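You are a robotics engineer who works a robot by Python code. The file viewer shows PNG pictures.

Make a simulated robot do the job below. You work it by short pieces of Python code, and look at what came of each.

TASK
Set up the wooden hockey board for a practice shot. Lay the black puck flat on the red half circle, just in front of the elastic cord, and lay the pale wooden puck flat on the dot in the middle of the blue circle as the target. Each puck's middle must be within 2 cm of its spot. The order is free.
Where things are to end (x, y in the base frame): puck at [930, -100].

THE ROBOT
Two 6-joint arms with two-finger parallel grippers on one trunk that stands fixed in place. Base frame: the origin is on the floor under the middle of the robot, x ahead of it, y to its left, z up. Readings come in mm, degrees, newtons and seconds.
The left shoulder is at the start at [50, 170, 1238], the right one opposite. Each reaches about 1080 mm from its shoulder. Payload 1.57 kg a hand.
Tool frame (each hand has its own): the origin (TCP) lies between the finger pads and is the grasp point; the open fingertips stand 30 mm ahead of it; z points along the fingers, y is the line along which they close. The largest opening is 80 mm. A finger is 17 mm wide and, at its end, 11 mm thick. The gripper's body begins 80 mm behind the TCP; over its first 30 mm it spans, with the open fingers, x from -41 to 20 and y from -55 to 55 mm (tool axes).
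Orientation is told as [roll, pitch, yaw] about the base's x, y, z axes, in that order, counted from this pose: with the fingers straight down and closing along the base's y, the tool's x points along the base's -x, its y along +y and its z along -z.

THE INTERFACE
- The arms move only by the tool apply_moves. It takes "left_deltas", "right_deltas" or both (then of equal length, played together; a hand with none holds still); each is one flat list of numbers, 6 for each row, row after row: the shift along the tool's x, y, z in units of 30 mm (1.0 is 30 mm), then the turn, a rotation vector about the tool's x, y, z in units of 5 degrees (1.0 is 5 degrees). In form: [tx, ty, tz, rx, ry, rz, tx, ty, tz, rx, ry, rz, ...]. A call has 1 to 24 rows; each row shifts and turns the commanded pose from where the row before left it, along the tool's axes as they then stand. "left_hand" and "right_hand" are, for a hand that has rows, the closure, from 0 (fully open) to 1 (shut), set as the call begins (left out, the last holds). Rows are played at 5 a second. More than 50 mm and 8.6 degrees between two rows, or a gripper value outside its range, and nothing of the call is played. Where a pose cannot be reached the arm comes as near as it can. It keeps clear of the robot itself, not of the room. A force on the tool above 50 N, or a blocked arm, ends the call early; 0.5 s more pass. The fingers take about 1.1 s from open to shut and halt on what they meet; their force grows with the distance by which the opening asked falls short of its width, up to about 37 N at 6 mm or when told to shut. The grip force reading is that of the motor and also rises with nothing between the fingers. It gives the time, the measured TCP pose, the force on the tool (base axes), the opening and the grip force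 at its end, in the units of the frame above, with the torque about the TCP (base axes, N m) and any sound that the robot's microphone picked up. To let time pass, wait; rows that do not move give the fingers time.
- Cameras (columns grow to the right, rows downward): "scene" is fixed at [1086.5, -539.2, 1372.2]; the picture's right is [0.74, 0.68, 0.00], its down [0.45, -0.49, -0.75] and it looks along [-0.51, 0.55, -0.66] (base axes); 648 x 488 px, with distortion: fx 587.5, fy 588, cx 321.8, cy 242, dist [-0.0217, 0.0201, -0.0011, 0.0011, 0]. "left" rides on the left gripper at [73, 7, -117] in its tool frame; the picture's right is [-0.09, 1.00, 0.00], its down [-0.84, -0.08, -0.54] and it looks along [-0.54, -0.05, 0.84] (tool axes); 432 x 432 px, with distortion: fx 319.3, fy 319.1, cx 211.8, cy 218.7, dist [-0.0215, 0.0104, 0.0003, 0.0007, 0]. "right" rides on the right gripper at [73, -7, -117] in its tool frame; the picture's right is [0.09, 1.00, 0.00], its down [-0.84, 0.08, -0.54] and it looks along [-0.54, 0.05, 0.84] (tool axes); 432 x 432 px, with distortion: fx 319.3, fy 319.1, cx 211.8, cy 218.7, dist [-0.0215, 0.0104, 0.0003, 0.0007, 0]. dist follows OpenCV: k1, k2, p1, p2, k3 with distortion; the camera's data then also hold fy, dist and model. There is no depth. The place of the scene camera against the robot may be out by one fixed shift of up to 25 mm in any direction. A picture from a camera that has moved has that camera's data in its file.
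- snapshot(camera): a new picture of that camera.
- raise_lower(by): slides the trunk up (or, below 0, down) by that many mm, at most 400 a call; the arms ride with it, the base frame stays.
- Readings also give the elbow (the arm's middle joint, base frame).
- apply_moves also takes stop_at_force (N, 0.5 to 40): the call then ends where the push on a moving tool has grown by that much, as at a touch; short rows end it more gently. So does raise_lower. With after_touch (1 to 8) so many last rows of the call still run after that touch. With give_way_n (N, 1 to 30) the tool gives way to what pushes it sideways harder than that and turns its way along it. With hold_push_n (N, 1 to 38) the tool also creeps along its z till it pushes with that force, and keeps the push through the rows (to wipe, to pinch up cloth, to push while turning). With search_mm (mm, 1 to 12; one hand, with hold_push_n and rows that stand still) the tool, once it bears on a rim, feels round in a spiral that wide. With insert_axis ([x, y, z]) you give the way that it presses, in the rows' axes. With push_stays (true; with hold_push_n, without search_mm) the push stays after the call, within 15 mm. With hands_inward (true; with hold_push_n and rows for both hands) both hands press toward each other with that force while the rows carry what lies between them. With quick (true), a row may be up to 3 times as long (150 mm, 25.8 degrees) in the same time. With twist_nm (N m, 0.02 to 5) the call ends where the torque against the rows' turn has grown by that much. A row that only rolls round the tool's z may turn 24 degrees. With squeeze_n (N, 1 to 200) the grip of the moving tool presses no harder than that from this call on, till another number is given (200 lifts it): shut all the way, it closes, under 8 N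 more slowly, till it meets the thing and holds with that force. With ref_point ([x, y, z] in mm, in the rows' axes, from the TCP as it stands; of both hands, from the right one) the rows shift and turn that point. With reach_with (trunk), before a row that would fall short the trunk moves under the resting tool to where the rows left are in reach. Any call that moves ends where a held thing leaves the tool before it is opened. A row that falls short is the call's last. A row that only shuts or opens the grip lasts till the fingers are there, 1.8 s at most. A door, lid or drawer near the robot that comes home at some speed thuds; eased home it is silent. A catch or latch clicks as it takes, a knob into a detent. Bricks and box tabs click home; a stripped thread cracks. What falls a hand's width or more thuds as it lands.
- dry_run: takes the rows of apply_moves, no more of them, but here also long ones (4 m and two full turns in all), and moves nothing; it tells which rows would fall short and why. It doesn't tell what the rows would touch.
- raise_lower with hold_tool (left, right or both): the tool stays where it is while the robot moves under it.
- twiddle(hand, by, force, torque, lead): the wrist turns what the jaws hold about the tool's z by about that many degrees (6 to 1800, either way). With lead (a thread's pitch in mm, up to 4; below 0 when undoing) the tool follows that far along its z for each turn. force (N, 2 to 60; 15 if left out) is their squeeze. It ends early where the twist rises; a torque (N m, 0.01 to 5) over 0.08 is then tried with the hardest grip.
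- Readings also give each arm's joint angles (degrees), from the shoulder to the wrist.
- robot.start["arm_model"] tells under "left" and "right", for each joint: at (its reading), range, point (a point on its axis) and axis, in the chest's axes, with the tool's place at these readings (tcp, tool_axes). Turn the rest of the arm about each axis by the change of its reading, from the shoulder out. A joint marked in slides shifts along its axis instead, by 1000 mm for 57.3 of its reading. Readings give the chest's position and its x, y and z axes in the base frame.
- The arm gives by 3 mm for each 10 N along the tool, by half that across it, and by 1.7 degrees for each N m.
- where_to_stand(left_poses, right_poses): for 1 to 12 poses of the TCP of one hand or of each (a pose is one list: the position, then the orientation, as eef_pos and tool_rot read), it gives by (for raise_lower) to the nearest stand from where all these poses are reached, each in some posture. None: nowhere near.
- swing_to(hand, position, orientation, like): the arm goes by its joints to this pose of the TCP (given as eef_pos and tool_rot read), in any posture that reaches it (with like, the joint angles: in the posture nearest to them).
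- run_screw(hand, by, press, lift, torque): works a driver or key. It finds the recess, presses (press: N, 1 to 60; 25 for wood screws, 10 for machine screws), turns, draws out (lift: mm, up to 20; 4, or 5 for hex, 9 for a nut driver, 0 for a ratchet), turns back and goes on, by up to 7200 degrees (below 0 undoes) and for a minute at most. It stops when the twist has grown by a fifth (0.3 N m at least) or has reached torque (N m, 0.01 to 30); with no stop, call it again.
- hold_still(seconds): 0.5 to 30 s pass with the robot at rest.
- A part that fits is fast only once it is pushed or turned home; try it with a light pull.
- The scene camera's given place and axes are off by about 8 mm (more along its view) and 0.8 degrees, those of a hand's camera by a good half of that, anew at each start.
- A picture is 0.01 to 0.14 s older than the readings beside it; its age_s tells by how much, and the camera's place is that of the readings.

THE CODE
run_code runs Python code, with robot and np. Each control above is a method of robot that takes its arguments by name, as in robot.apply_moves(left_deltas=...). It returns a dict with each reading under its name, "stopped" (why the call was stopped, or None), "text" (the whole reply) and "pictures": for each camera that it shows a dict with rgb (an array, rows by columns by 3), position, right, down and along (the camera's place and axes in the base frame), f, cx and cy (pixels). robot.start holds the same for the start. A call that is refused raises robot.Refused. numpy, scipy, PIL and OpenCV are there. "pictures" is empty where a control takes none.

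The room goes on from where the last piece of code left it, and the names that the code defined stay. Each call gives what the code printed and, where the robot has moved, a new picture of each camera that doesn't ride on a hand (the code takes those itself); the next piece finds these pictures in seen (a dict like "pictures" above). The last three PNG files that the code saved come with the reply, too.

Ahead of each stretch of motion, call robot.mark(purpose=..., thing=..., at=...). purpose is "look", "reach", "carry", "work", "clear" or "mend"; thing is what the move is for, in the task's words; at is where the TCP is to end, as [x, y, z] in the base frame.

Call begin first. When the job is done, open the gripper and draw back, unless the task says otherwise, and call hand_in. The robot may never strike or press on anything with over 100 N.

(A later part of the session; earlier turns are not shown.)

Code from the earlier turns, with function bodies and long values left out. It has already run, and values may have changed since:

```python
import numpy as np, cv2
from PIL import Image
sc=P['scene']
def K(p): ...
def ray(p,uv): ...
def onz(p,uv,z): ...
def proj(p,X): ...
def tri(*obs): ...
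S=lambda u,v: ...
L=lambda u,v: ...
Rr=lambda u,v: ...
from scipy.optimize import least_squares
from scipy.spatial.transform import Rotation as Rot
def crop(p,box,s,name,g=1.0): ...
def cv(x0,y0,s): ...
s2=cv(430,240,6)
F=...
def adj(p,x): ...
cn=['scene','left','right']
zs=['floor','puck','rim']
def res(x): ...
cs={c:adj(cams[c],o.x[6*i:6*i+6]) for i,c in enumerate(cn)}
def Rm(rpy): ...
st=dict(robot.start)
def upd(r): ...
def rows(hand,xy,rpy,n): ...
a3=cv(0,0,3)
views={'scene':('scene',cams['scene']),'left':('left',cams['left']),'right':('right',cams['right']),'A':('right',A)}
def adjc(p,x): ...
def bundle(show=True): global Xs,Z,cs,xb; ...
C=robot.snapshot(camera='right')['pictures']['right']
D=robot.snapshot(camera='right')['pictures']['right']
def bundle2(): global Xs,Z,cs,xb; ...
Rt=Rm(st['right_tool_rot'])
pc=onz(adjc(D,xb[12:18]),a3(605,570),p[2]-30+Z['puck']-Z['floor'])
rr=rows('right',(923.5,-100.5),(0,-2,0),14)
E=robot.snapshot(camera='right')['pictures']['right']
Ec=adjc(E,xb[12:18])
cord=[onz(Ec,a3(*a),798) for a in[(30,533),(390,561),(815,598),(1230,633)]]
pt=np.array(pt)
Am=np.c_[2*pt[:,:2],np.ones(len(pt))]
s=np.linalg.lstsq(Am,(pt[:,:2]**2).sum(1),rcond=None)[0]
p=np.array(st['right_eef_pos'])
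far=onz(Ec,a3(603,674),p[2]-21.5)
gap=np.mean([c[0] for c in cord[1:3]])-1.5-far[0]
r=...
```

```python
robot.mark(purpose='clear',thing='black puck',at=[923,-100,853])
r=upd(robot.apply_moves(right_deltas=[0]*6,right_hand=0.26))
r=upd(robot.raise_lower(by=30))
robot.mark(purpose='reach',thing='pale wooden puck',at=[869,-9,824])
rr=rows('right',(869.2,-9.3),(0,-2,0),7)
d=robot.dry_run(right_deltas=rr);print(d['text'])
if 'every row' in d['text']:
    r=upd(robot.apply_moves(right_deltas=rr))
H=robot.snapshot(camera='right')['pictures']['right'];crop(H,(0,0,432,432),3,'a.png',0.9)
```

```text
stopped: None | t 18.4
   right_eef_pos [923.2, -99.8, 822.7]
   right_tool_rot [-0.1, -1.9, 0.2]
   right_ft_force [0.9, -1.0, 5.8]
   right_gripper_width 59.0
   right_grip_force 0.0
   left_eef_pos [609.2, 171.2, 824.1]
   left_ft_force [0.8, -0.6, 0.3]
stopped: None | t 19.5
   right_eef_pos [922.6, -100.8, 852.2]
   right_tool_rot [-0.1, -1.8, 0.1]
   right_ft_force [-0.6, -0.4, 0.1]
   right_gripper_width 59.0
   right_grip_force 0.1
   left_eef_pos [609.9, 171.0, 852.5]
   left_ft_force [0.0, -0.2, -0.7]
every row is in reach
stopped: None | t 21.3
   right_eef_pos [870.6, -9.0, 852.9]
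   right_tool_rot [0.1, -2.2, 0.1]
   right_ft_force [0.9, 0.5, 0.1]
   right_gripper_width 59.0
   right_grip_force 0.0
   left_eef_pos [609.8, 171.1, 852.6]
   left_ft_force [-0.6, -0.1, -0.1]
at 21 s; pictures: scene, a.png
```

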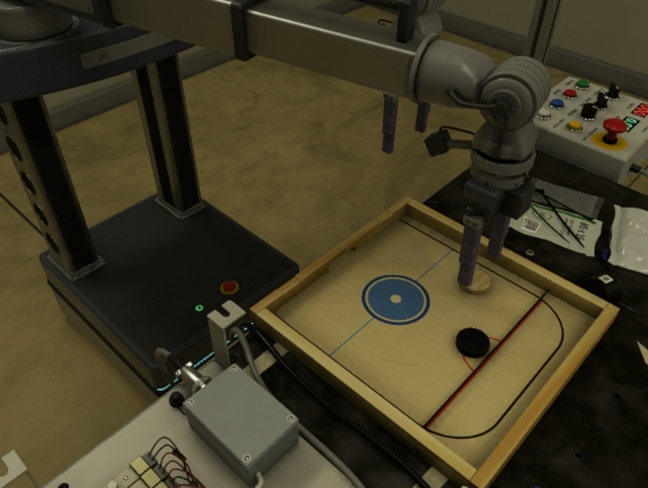

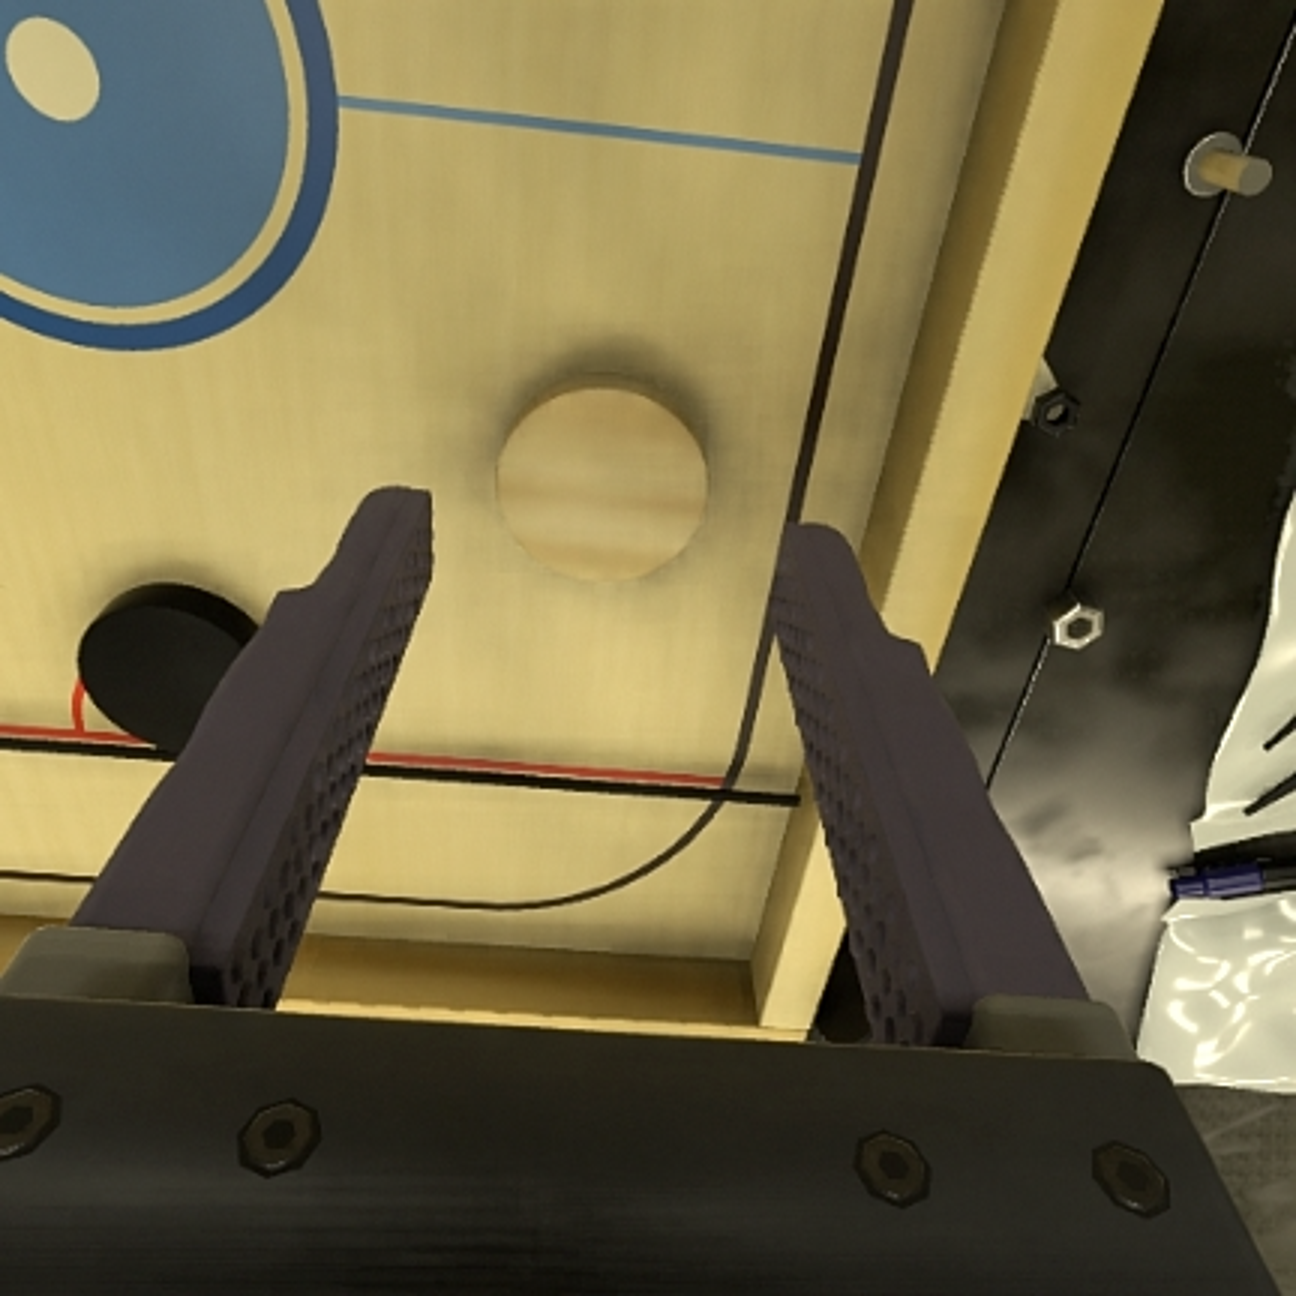

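```python
Hc=adjc(H,xb[12:18])
def circ(c,pts,z):
    pt=np.array([onz(c,a,z) for a in pts]);Am=np.c_[2*pt[:,:2],np.ones(len(pt))]
    s=np.linalg.lstsq(Am,(pt[:,:2]**2).sum(1),rcond=None)[0];return s[:2],np.sqrt(s[2]+s[0]**2+s[1]**2)
c,rad=circ(Hc,[a3(*a) for a in[(497,483),(707,483),(603,387),(603,582)]],801.7)
dot=onz(Hc,a3(52,69),793)
tip=np.array(st['right_eef_pos'])+Rm(st['right_tool_rot'])@[0,0,26]
print('pale',c,rad,'tip',tip,'dot',dot)
if np.abs(c-tip[:2]).max()<3.5:
    r=upd(robot.raise_lower(by=-28.3,stop_at_force=3))
    if r['right_eef_pos'][2]<826.5:
        r=upd(robot.apply_moves(right_deltas=[0]*6,right_hand=1.0,squeeze_n=18))
        if 34<r['right_gripper_width']<44:
            robot.mark(purpose='carry',thing='pale wooden puck',at=[809,-103,824])
            r=upd(robot.raise_lower(by=28))
    I=robot.snapshot(camera='right')['pictures']['right'];crop(I,(0,0,432,432),3,'a.png',0.9)
```

```text
pale [871.4  -8.7] 20.28999822333608 tip [871.6  -9.  826.9] dot [ 810.8 -101.6  793. ]
stopped: None | t 23.7
   right_eef_pos [870.2, -9.5, 824.7]
   right_tool_rot [0.2, -2.2, 0.1]
   right_ft_force [0.8, -0.5, 0.4]
   right_gripper_width 59.0
   right_grip_force 0.0
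   left_eef_pos [608.6, 170.5, 824.5]
   left_ft_force [0.8, -0.7, -0.1]
stopped: None | t 25.3
   right_eef_pos [869.9, -8.8, 825.1]
   right_tool_rot [0.2, -2.1, 0.1]
   right_ft_force [0.1, -0.2, 0.1]
   right_gripper_width 39.6
   right_grip_force 15.5
   left_eef_pos [608.4, 170.1, 824.6]
   left_ft_force [0.3, -0.1, 0.8]
stopped: None | t 26.4
   right_eef_pos [870.3, -9.3, 852.0]
   right_tool_rot [0.2, -2.1, 0.1]
   right_ft_force [0.6, 1.5, 0.6]
   right_gripper_width 39.6
   right_grip_force 15.8
   left_eef_pos [608.6, 171.7, 852.8]
   left_ft_force [-0.1, -0.5, 0.1]
at 26 s; pictures: scene, a.png
```

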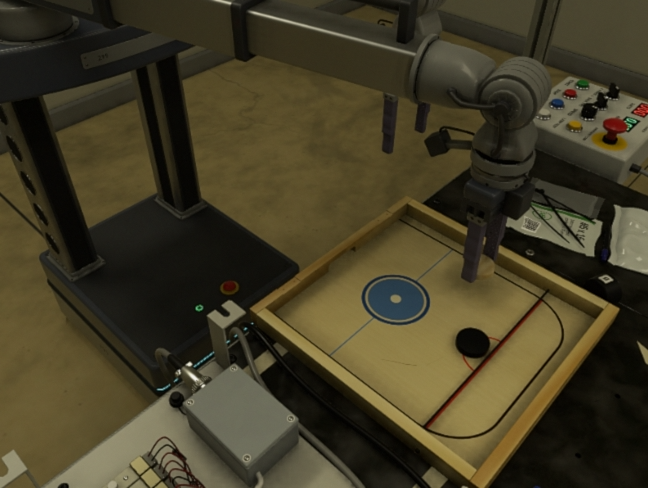

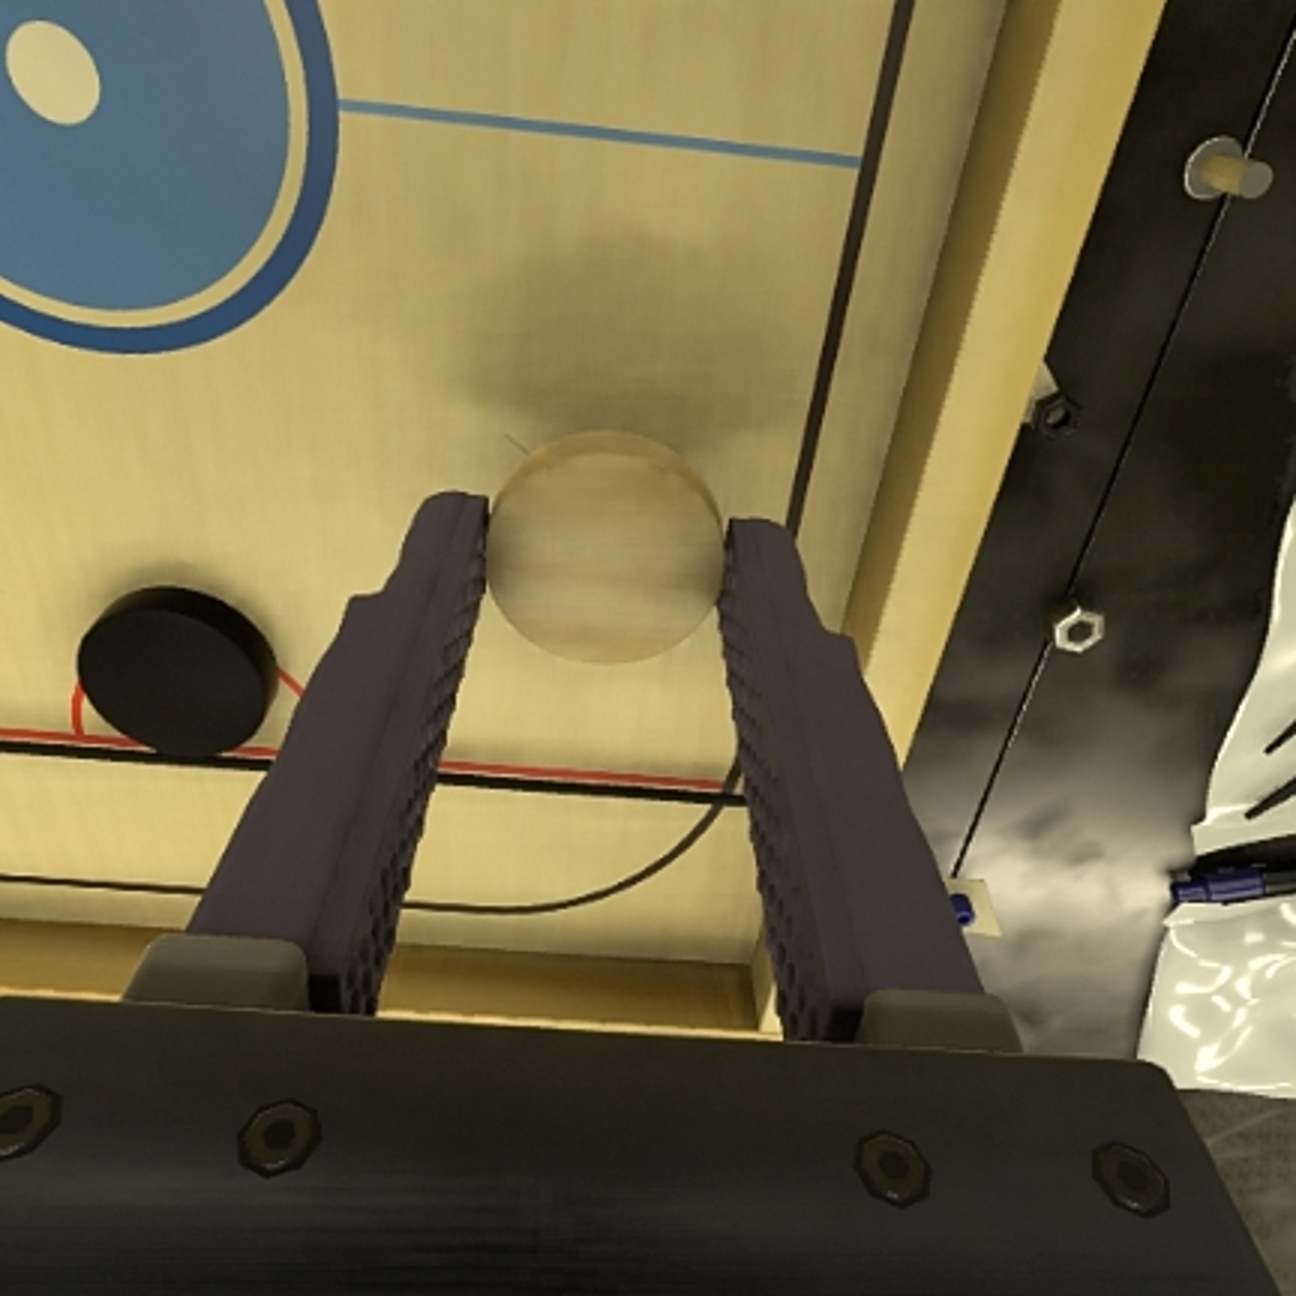

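```python
r=upd(robot.apply_moves(right_deltas=rows('right',(809.5,-102.3),(0,-2,0),7)))
if abs(r['right_eef_pos'][0]-809.5)<4 and abs(r['right_eef_pos'][1]+102.3)<4:
    r=upd(robot.raise_lower(by=-29.5,stop_at_force=2.5))
J=robot.snapshot(camera='right')['pictures']['right'];crop(J,(0,0,432,432),3,'a.png',0.9)
```

```text
stopped: None | t 27.0
   right_eef_pos [864.1, -21.4, 852.4]
   right_tool_rot [0.3, -2.1, 0.1]
   right_ft_force [0.7, -0.3, -0.3]
   right_gripper_width 39.6
   right_grip_force 15.3
   left_eef_pos [608.5, 171.6, 852.9]
   left_ft_force [0.5, -0.3, 0.0]
at 27 s; pictures: scene, a.png
```

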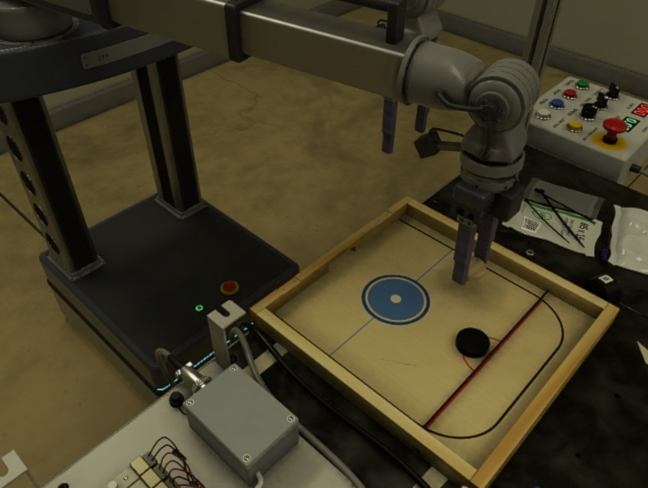

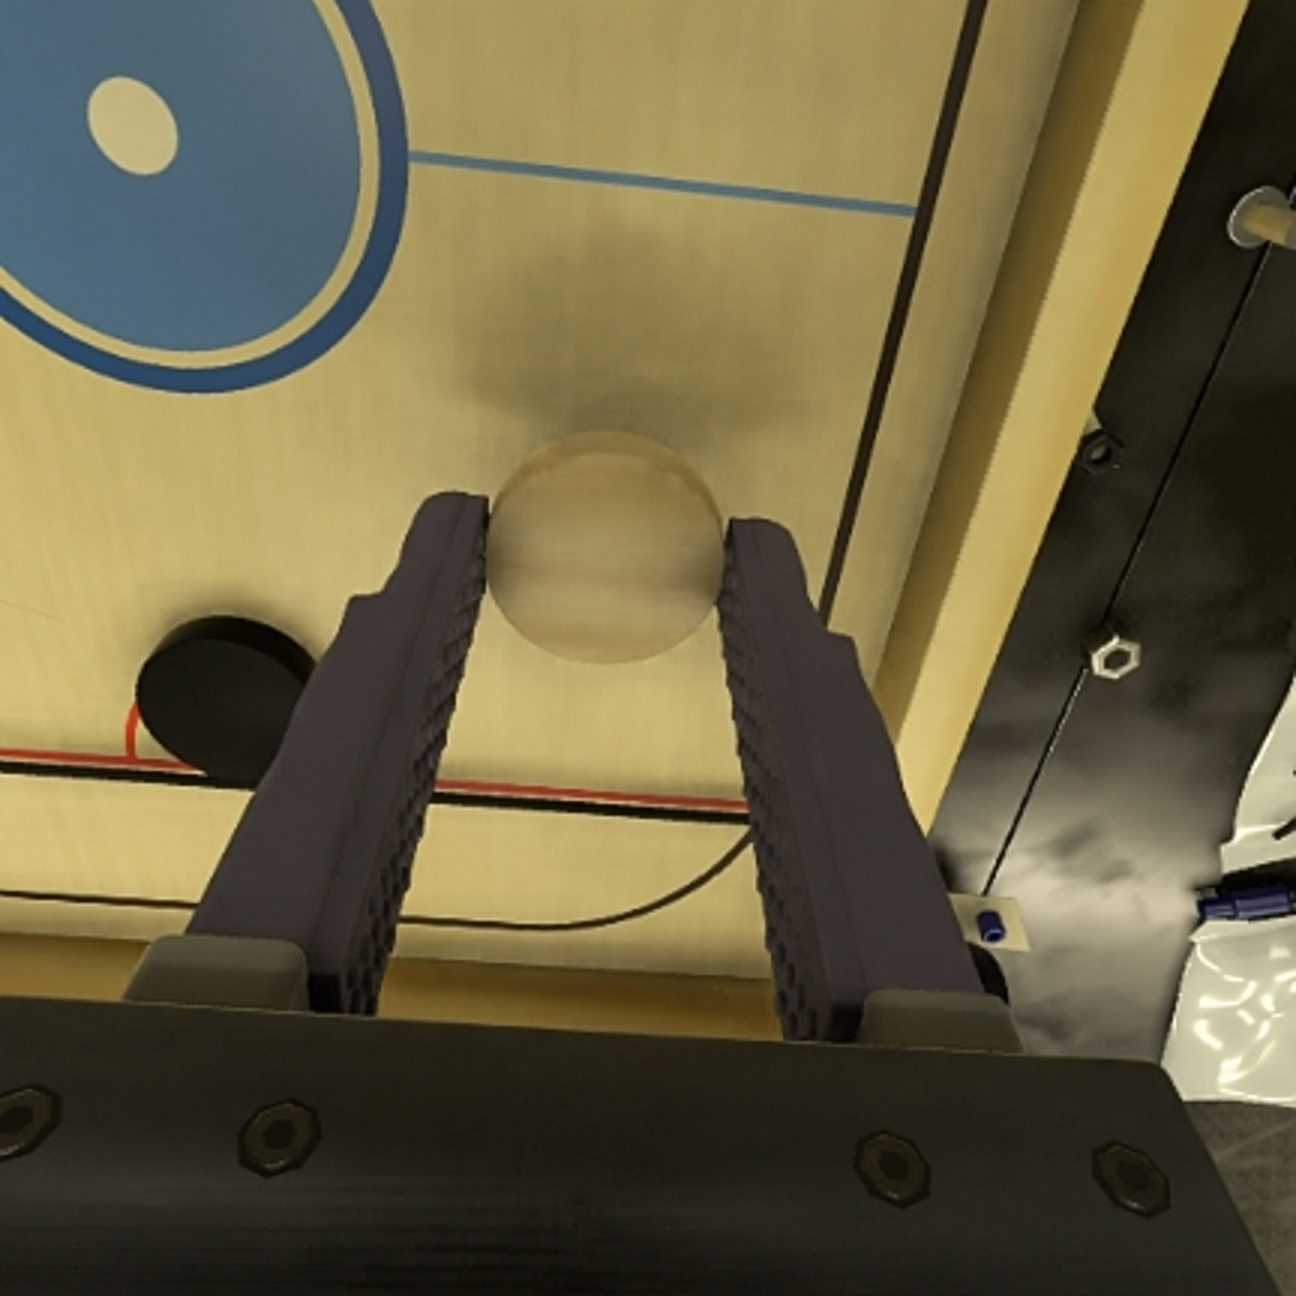

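```python
print(r['text'])
rr=rows('right',(809.5,-102.3),(0,-2,0),7)
print(np.array(rr).reshape(-1,6).round(2).tolist())
s_=robot.snapshot(camera='right');print(s_['text']);print(s_['pictures']['right']['position'],J['position'])
print(robot.dry_run(right_deltas=rr)['text'])
```

```text
clock: 27.0
left_eef_pos: [608.5, 171.6, 852.9]
left_tool_rot: [-0.1, 0.2, 0.1]
left_ft_force: [0.5, -0.3, 0.0]
left_torque: [0.01, 0.07, 0.0]
left_gripper_width: 80.1
left_grip_force: 0.0
left_joint angles: [0.1, 0.0, 3.9, 5.2, 0.0, -90.1, -0.1]
left_elbow: [509.5, 169.6, 1071.3]
right_eef_pos: [864.1, -21.4, 852.4]
right_tool_rot: [0.3, -2.1, 0.1]
right_ft_force: [0.7, -0.3, -0.3]
right_torque: [-0.04, 0.01, -0.07]
right_gripper_width: 39.6
right_grip_force: 15.3
right_joint angles: [-10.5, 0.0, 12.2, 11.8, -0.1, -87.8, 10.3]
right_elbow: [756.1, -42.2, 1076.3]
right hand out of reach, approached as far as the arm can: row 2 (row 2: the arm can't take that pose from this posture; short by 7.0 mm and 0.0 degrees)
right joints allow a turn about the tool's z of: [160.0, -180.0]
trunk travel left (down, up): [-579.0, 391.0]
chest position: [1.0, 0.0, 1072.9]
chest axes: [[1.0, 0.0001, -0.0007], [-0.0001, 1.0, -0.0001], [0.0007, 0.0001, 1.0]]
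[[0.1, -0.14, -0.0, 0.0, 0.0, 0.0], [0.23, -0.35, -0.01, 0.01, 0.0, 0.0], [0.37, -0.55, -0.02, 0.01, 0.0, 0.0], [0.41, -0.61, -0.02, 0.01, 0.0, 0.0], [0.37, -0.55, -0.01, 0.01, 0.0, 0.0], [0.23, -0.35, -0.01, 0.01, 0.0, 0.0], [0.1, -0.14, -0.0, 0.0, 0.0, 0.0]]
taken
[786.9 -27.3 966.2] [786.9 -27.3 966.2]
every row is in reach
at 27 s; pictures: scene
```

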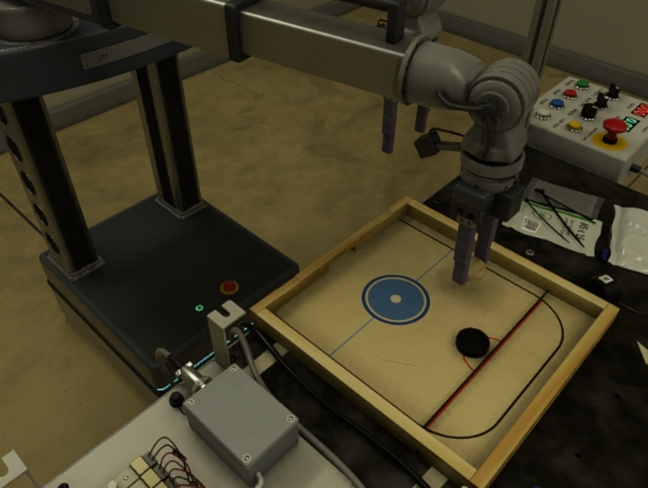

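```python
Rt=Rm(st['right_tool_rot']);p=np.array(st['right_eef_pos'])
w=np.degrees(Rot.from_matrix(Rt.T@Rm((0,0,0))).as_rotvec())/5
for ang in(4.57,-25,-45):
    tgt=np.array([49+920*np.cos(np.radians(ang)),-170+920*np.sin(np.radians(ang)),p[2]])
    print(ang,tgt,robot.dry_run(right_deltas=[float(a) for a in list(Rt.T@(tgt-p)/30)+list(w)])['text'][:130])
print('earlier limit radius',np.hypot(926-49,70)-5)
for dz in(-20,20): print(robot.dry_run(right_deltas=[float(a) for a in list(Rt.T@np.array([0,0,dz])/30)+[0,0,0]])['text'][:140])
```

```text
4.57 [966.1 -96.7 852.4] right hand would fall short: row 1 (row 1: joint 2 at its end (1 is at the shoulder); short by 63.0 mm and 1.0 degrees; no clear p
-25 [ 882.8 -558.8  852.4] right hand would fall short: row 1 (row 1: the arm can't take that pose from this posture; short by 464.0 mm and 2.0 degrees; no c
-45 [ 699.5 -820.5  852.4] right hand would fall short: row 1 (row 1: the arm can't take that pose from this posture; short by 732.0 mm and 2.0 degrees; no c
earlier limit radius 874.789179292403
right hand would fall short: row 1 (row 1: the arm can't take that pose from this posture; short by 19.0 mm and 0.0 degrees; no clear postur
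right hand would fall short: row 1 (row 1: the arm can't take that pose from this posture; short by 21.0 mm and 0.0 degrees; no clear postur
at 27 s; pictures: scene
```

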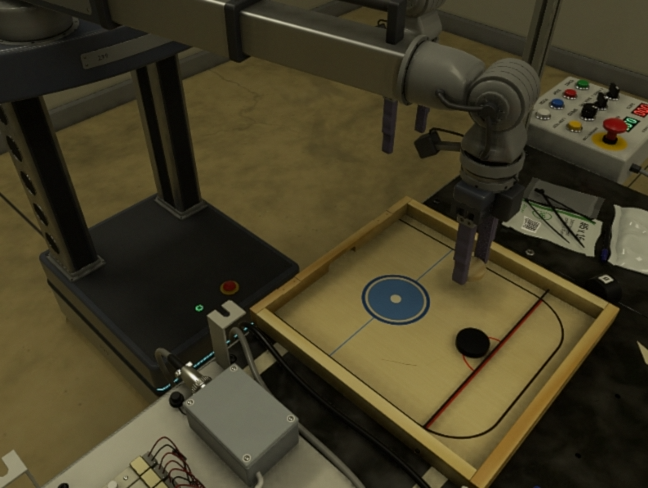

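```python
rr=np.array(rows('right',(809.5,-102.3),(0,-2,0),7)).reshape(-1,6);rr[0,2]+=0.8/30
rr=[float(a) for a in rr.ravel()]
d=robot.dry_run(right_deltas=rr);print(d['text'])
if 'every row' in d['text']:
    r=upd(robot.apply_moves(right_deltas=rr));print([l for l in r['text'].split('\n') if 'reach' in l])
    if abs(r['right_eef_pos'][0]-809.5)<4 and abs(r['right_eef_pos'][1]+102.3)<4:
        r=upd(robot.raise_lower(by=-29.5,stop_at_force=2.5))
J=robot.snapshot(camera='right')['pictures']['right'];crop(J,(0,0,432,432),3,'a.png',0.9)
```

```text
every row is in reach
stopped: None | t 28.6
   right_eef_pos [811.4, -90.3, 852.9]
   right_tool_rot [-0.4, -2.0, 0.0]
   right_ft_force [-0.3, -0.7, -0.3]
   right_gripper_width 39.6
   right_grip_force 15.3
   left_eef_pos [608.6, 171.6, 852.9]
   left_ft_force [0.6, -0.1, -0.1]
["right hand out of reach, approached as far as the arm can: row 6 (row 6: the arm can't take that pose from this posture; short by 7.0 mm and 0.0 degrees)"]
at 29 s; pictures: scene, a.png
```

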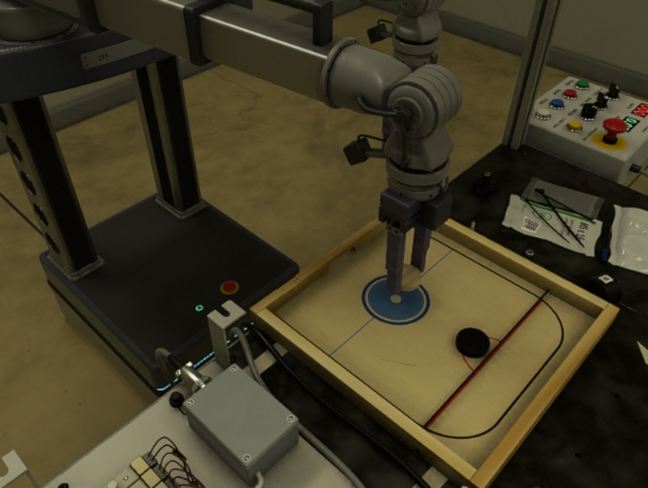

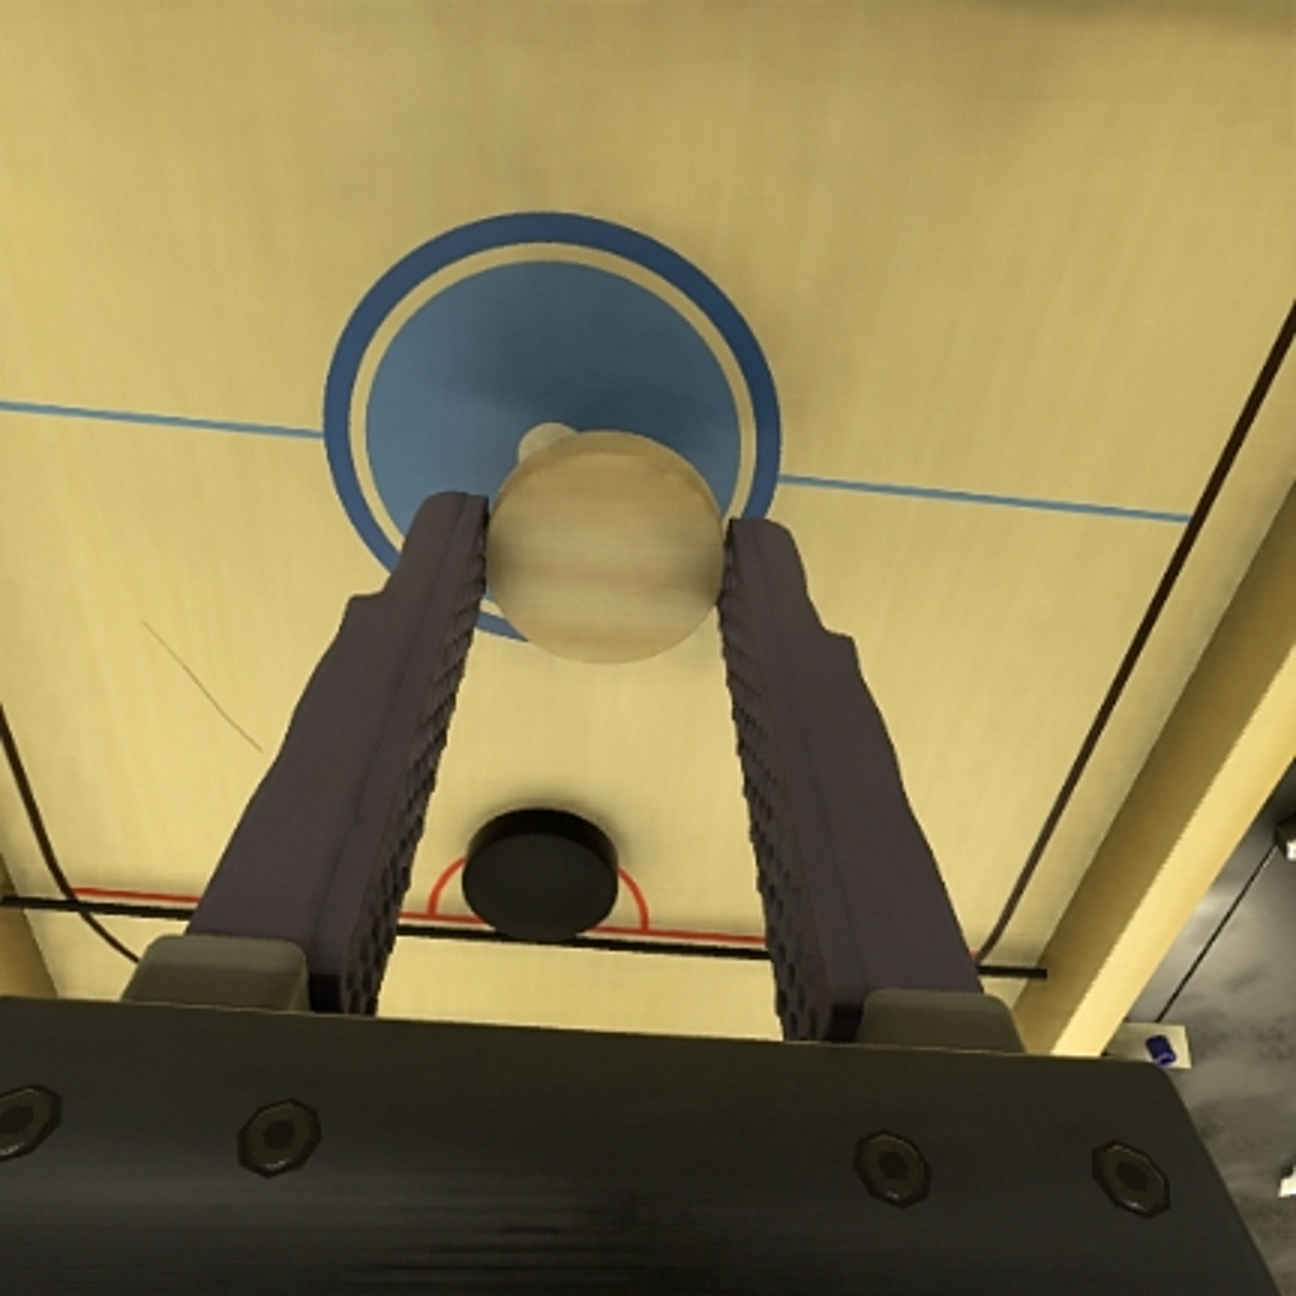

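```python
Rt=Rm(st['right_tool_rot']);p=np.array(st['right_eef_pos'])
for dz in(-20,20): print(robot.dry_run(right_deltas=[float(a) for a in list(Rt.T@np.array([0,0,dz])/30)+[0,0,0]])['text'][:140])
Jc=adjc(J,xb[12:18])
c,rad=circ(Jc,[a3(*a) for a in[(323,420),(781,445),(545,211),(400,570),(527,641),(766,515)]],793)
pk,_=circ(Jc,[a3(*a) for a in[(487,555),(723,560),(606,452),(606,663)]],p[2]-824.9+801.7)
print('ring',c,rad,'puck',pk,_)
tg=p[:2]+c-pk;print(tg)
rr=rows('right',tg,None,4)
d=robot.dry_run(right_deltas=rr);print(d['text'])
if 'every row' in d['text']:
    r=upd(robot.apply_moves(right_deltas=rr));print([l for l in r['text'].split('\n') if 'reach' in l])
    if np.linalg.norm(np.array(r['right_eef_pos'][:2])-tg)<9:
        r=upd(robot.raise_lower(by=-29.5,stop_at_force=2.5))
J2=robot.snapshot(camera='right')['pictures']['right'];crop(J2,(0,0,432,432),3,'a.png',0.9)
```

```text
right hand would fall short: row 1 (row 1: the arm can't take that pose from this posture; short by 20.0 mm and 0.0 degrees; no clear postur
right hand would fall short: row 1 (row 1: the arm can't take that pose from this posture; short by 20.0 mm and 0.0 degrees; no clear postur
ring [ 809.3 -101.1] 44.42758959257587 puck [812.3 -89.8] 19.94513232634924
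[ 808.4 -101.6]
every row is in reach
stopped: None | t 29.7
   right_eef_pos [809.7, -103.0, 852.4]
   right_tool_rot [-0.3, -2.1, 0.1]
   right_ft_force [0.2, 0.0, -0.1]
   right_gripper_width 39.6
   right_grip_force 15.9
   left_eef_pos [608.6, 171.6, 852.9]
   left_ft_force [0.3, 0.5, 0.0]
[]
stopped: the force on the tool changed by as much as was asked; the commanded pose is now the measured one | t 32.3
   right_eef_pos [812.8, -103.1, 825.1]
   right_tool_rot [-0.4, -1.9, 0.0]
   right_ft_force [0.1, 0.7, 0.2]
   right_gripper_width 39.6
   right_grip_force 16.0
   left_eef_pos [608.5, 171.3, 825.2]
   left_ft_force [0.7, -0.3, -0.1]
at 32 s; pictures: scene, a.png
```

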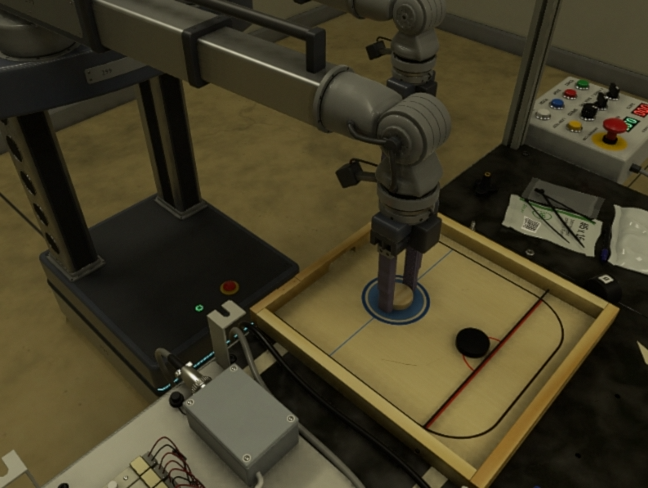

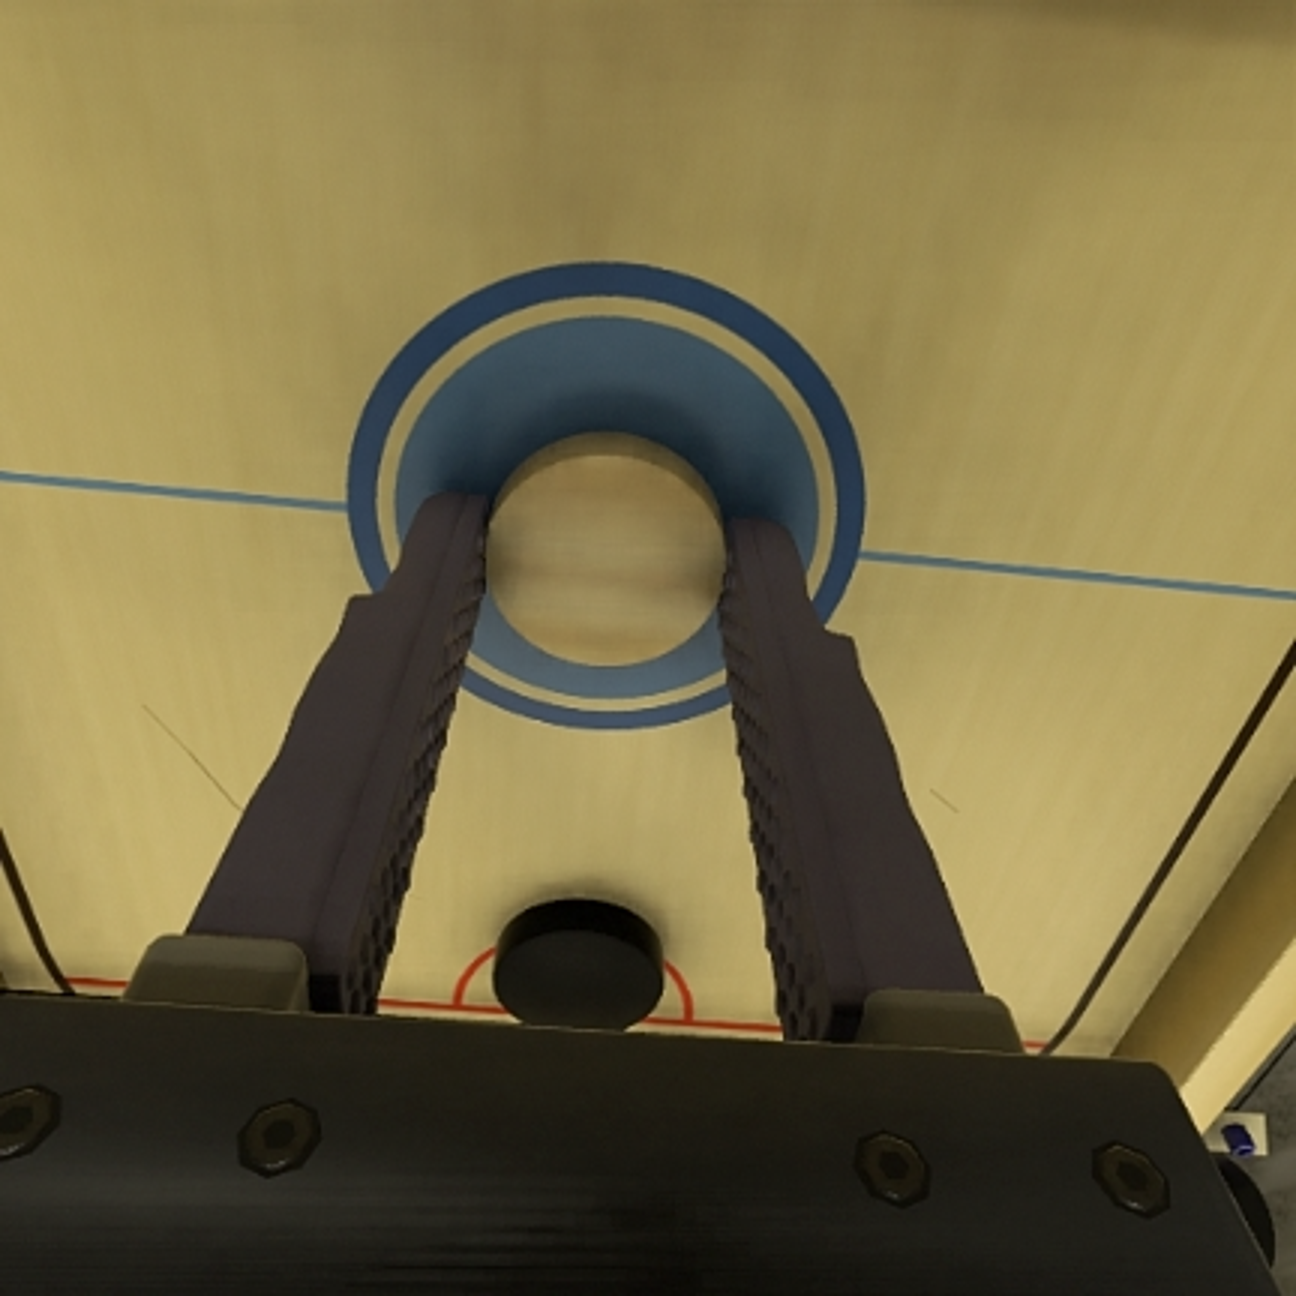

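```python
robot.mark(purpose='clear',thing='pale wooden puck',at=[812,-103,985])
r=upd(robot.apply_moves(right_deltas=[0]*6,right_hand=0.0))
if r['right_gripper_width']>55:
    r=upd(robot.raise_lower(by=160))
Kp=robot.snapshot(camera='right')['pictures']['right'];crop(Kp,(0,0,432,432),3,'a.png',0.9)
S2=robot.snapshot(camera='scene')['pictures']['scene'];crop(S2,(340,250,540,390),6,'s1.png',0.7)
df=np.abs(cv2.GaussianBlur(S2['rgb'],(3,3),0).astype(int)-cv2.GaussianBlur(sc['rgb'],(3,3),0).astype(int)).sum(2)
Image.fromarray(np.clip(df*3,0,255).astype(np.uint8)).save('diff.png')
```

```text
stopped: None | t 33.3
   right_eef_pos [812.4, -102.9, 825.2]
   right_tool_rot [-0.4, -1.9, 0.0]
   right_ft_force [-0.9, 0.1, -0.2]
   right_gripper_width 79.5
   right_grip_force 0.0
   left_eef_pos [608.4, 171.2, 825.2]
   left_ft_force [1.0, 0.1, -0.1]
stopped: None | t 35.8
   right_eef_pos [810.4, -103.1, 984.6]
   right_tool_rot [-0.4, -1.9, 0.0]
   right_ft_force [0.6, 0.1, -0.3]
   right_gripper_width 79.5
   right_grip_force 0.1
   left_eef_pos [608.5, 171.7, 984.0]
   left_ft_force [-0.6, 0.0, 0.1]
at 36 s; pictures: scene, a.png, s1.png, diff.png
```

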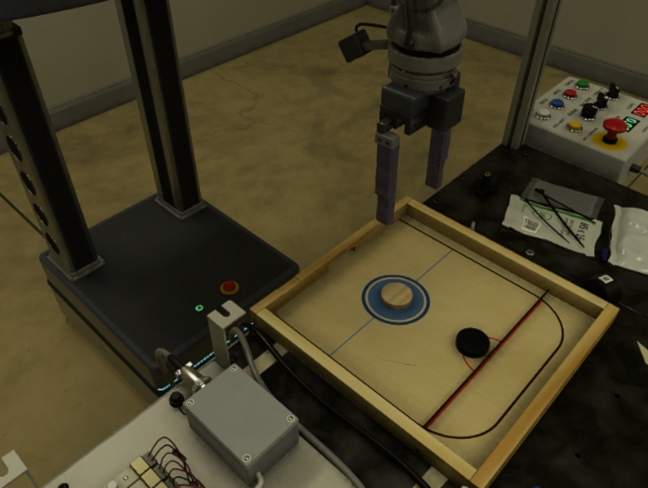

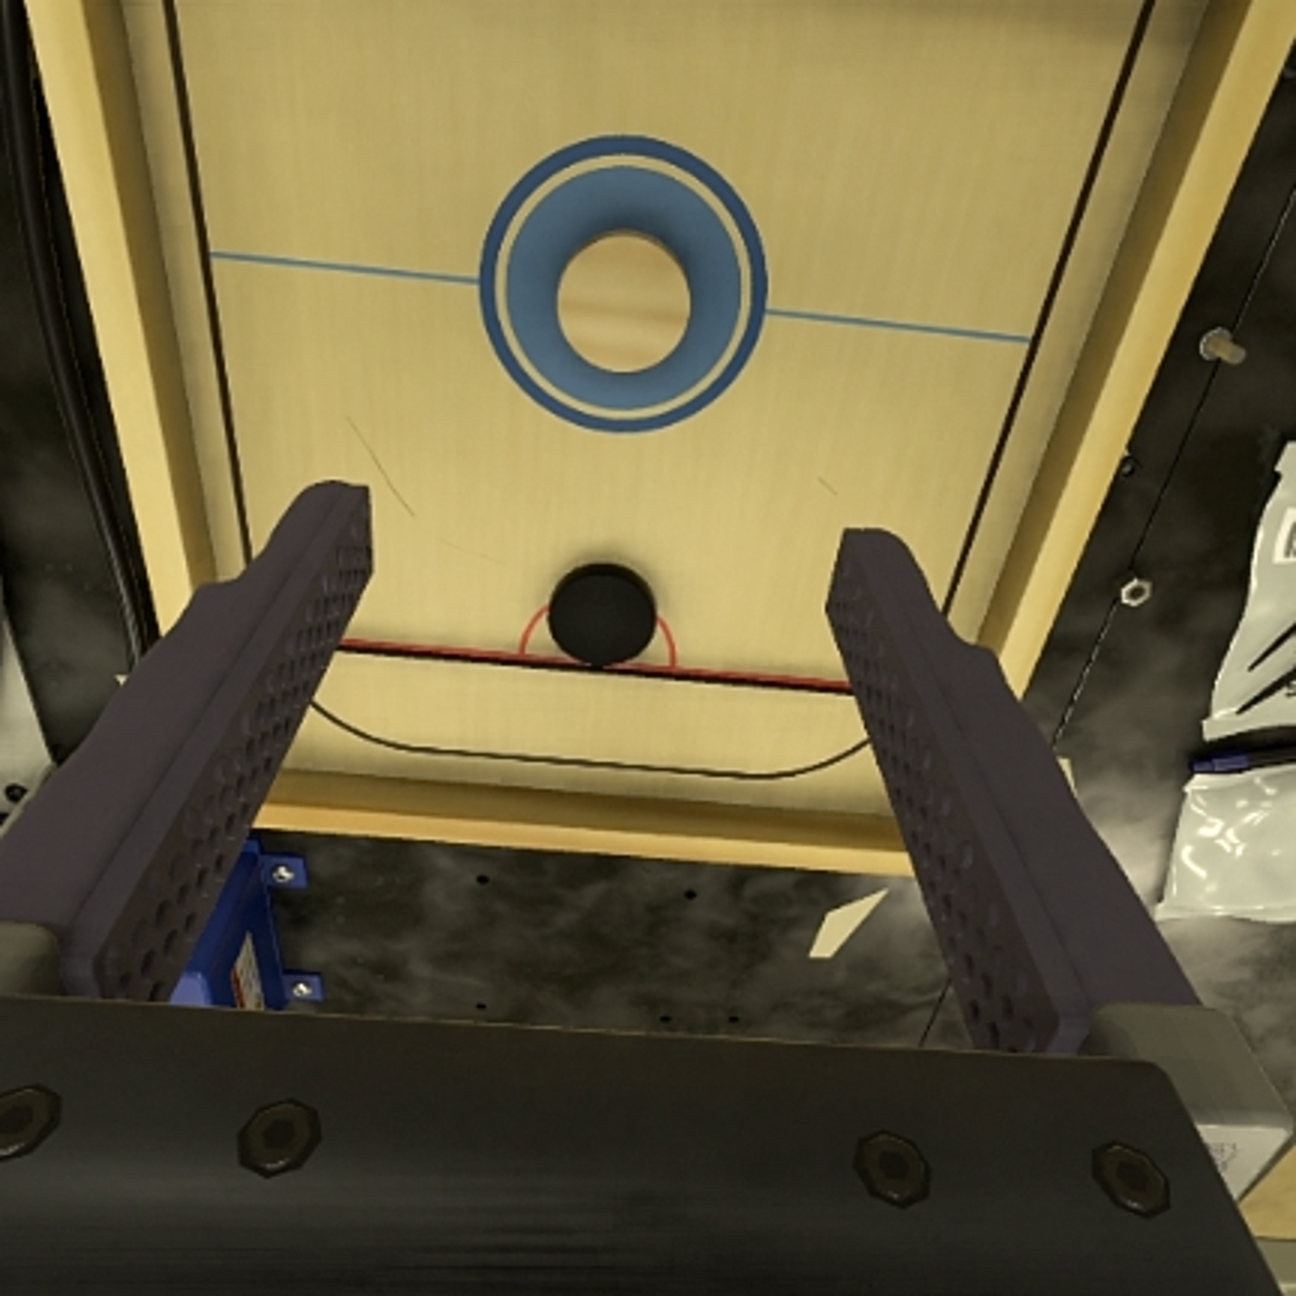

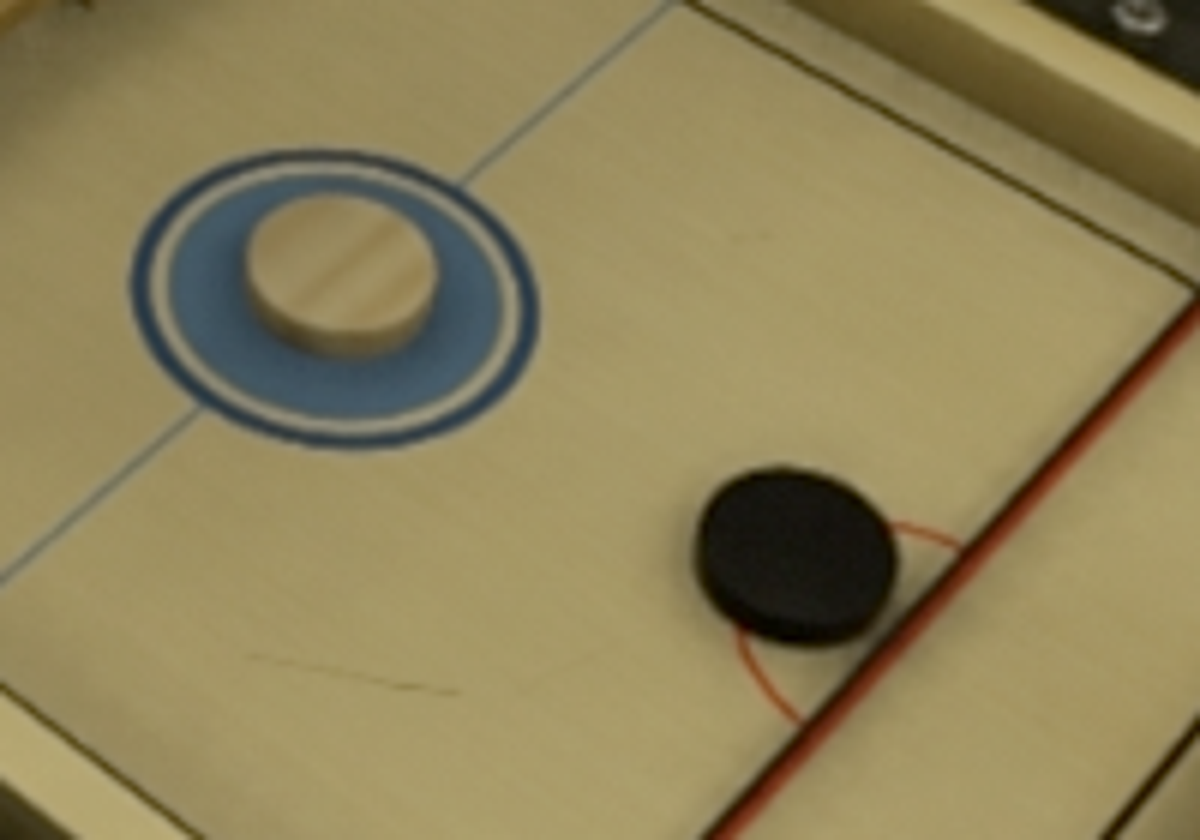

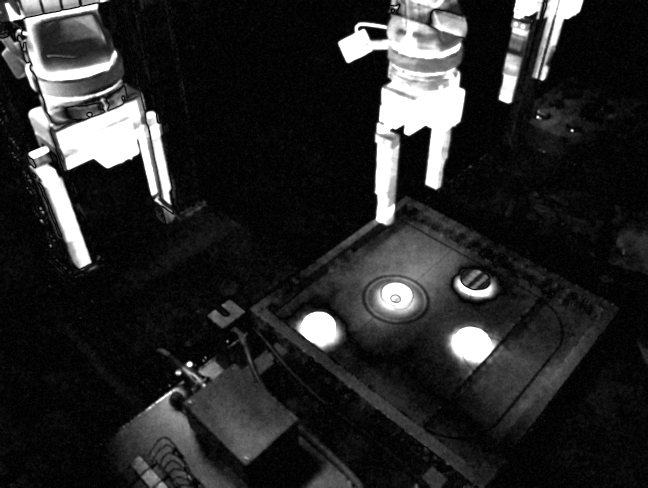

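```python
Kc=adjc(Kp,xb[12:18]);s3=cv(340,250,6)
print('pale hand',onz(Kc,a3(624,305),801.7),'ring',onz(Kc,a3(623,296),793),'scene',onz(cs['scene'],s3(342,262),801.7),'dot',Xs['dot'])
print('black hand',onz(Kc,a3(602,618),801.7),'scene',onz(cs['scene'],s3(797,544),801.7))
```

```text
pale hand [ 810.4 -101.1  801.7] ring [ 810.  -101.6  793. ] scene [ 808.9 -102.4  801.7] dot [ 808.9 -103.8  792.8]
black hand [924.1 -98.6 801.7] scene [ 923.2 -100.5  801.7]
at 36 s; pictures: none, as the robot has not moved
```

Request:
hand_in()

```text
Handed in.
```

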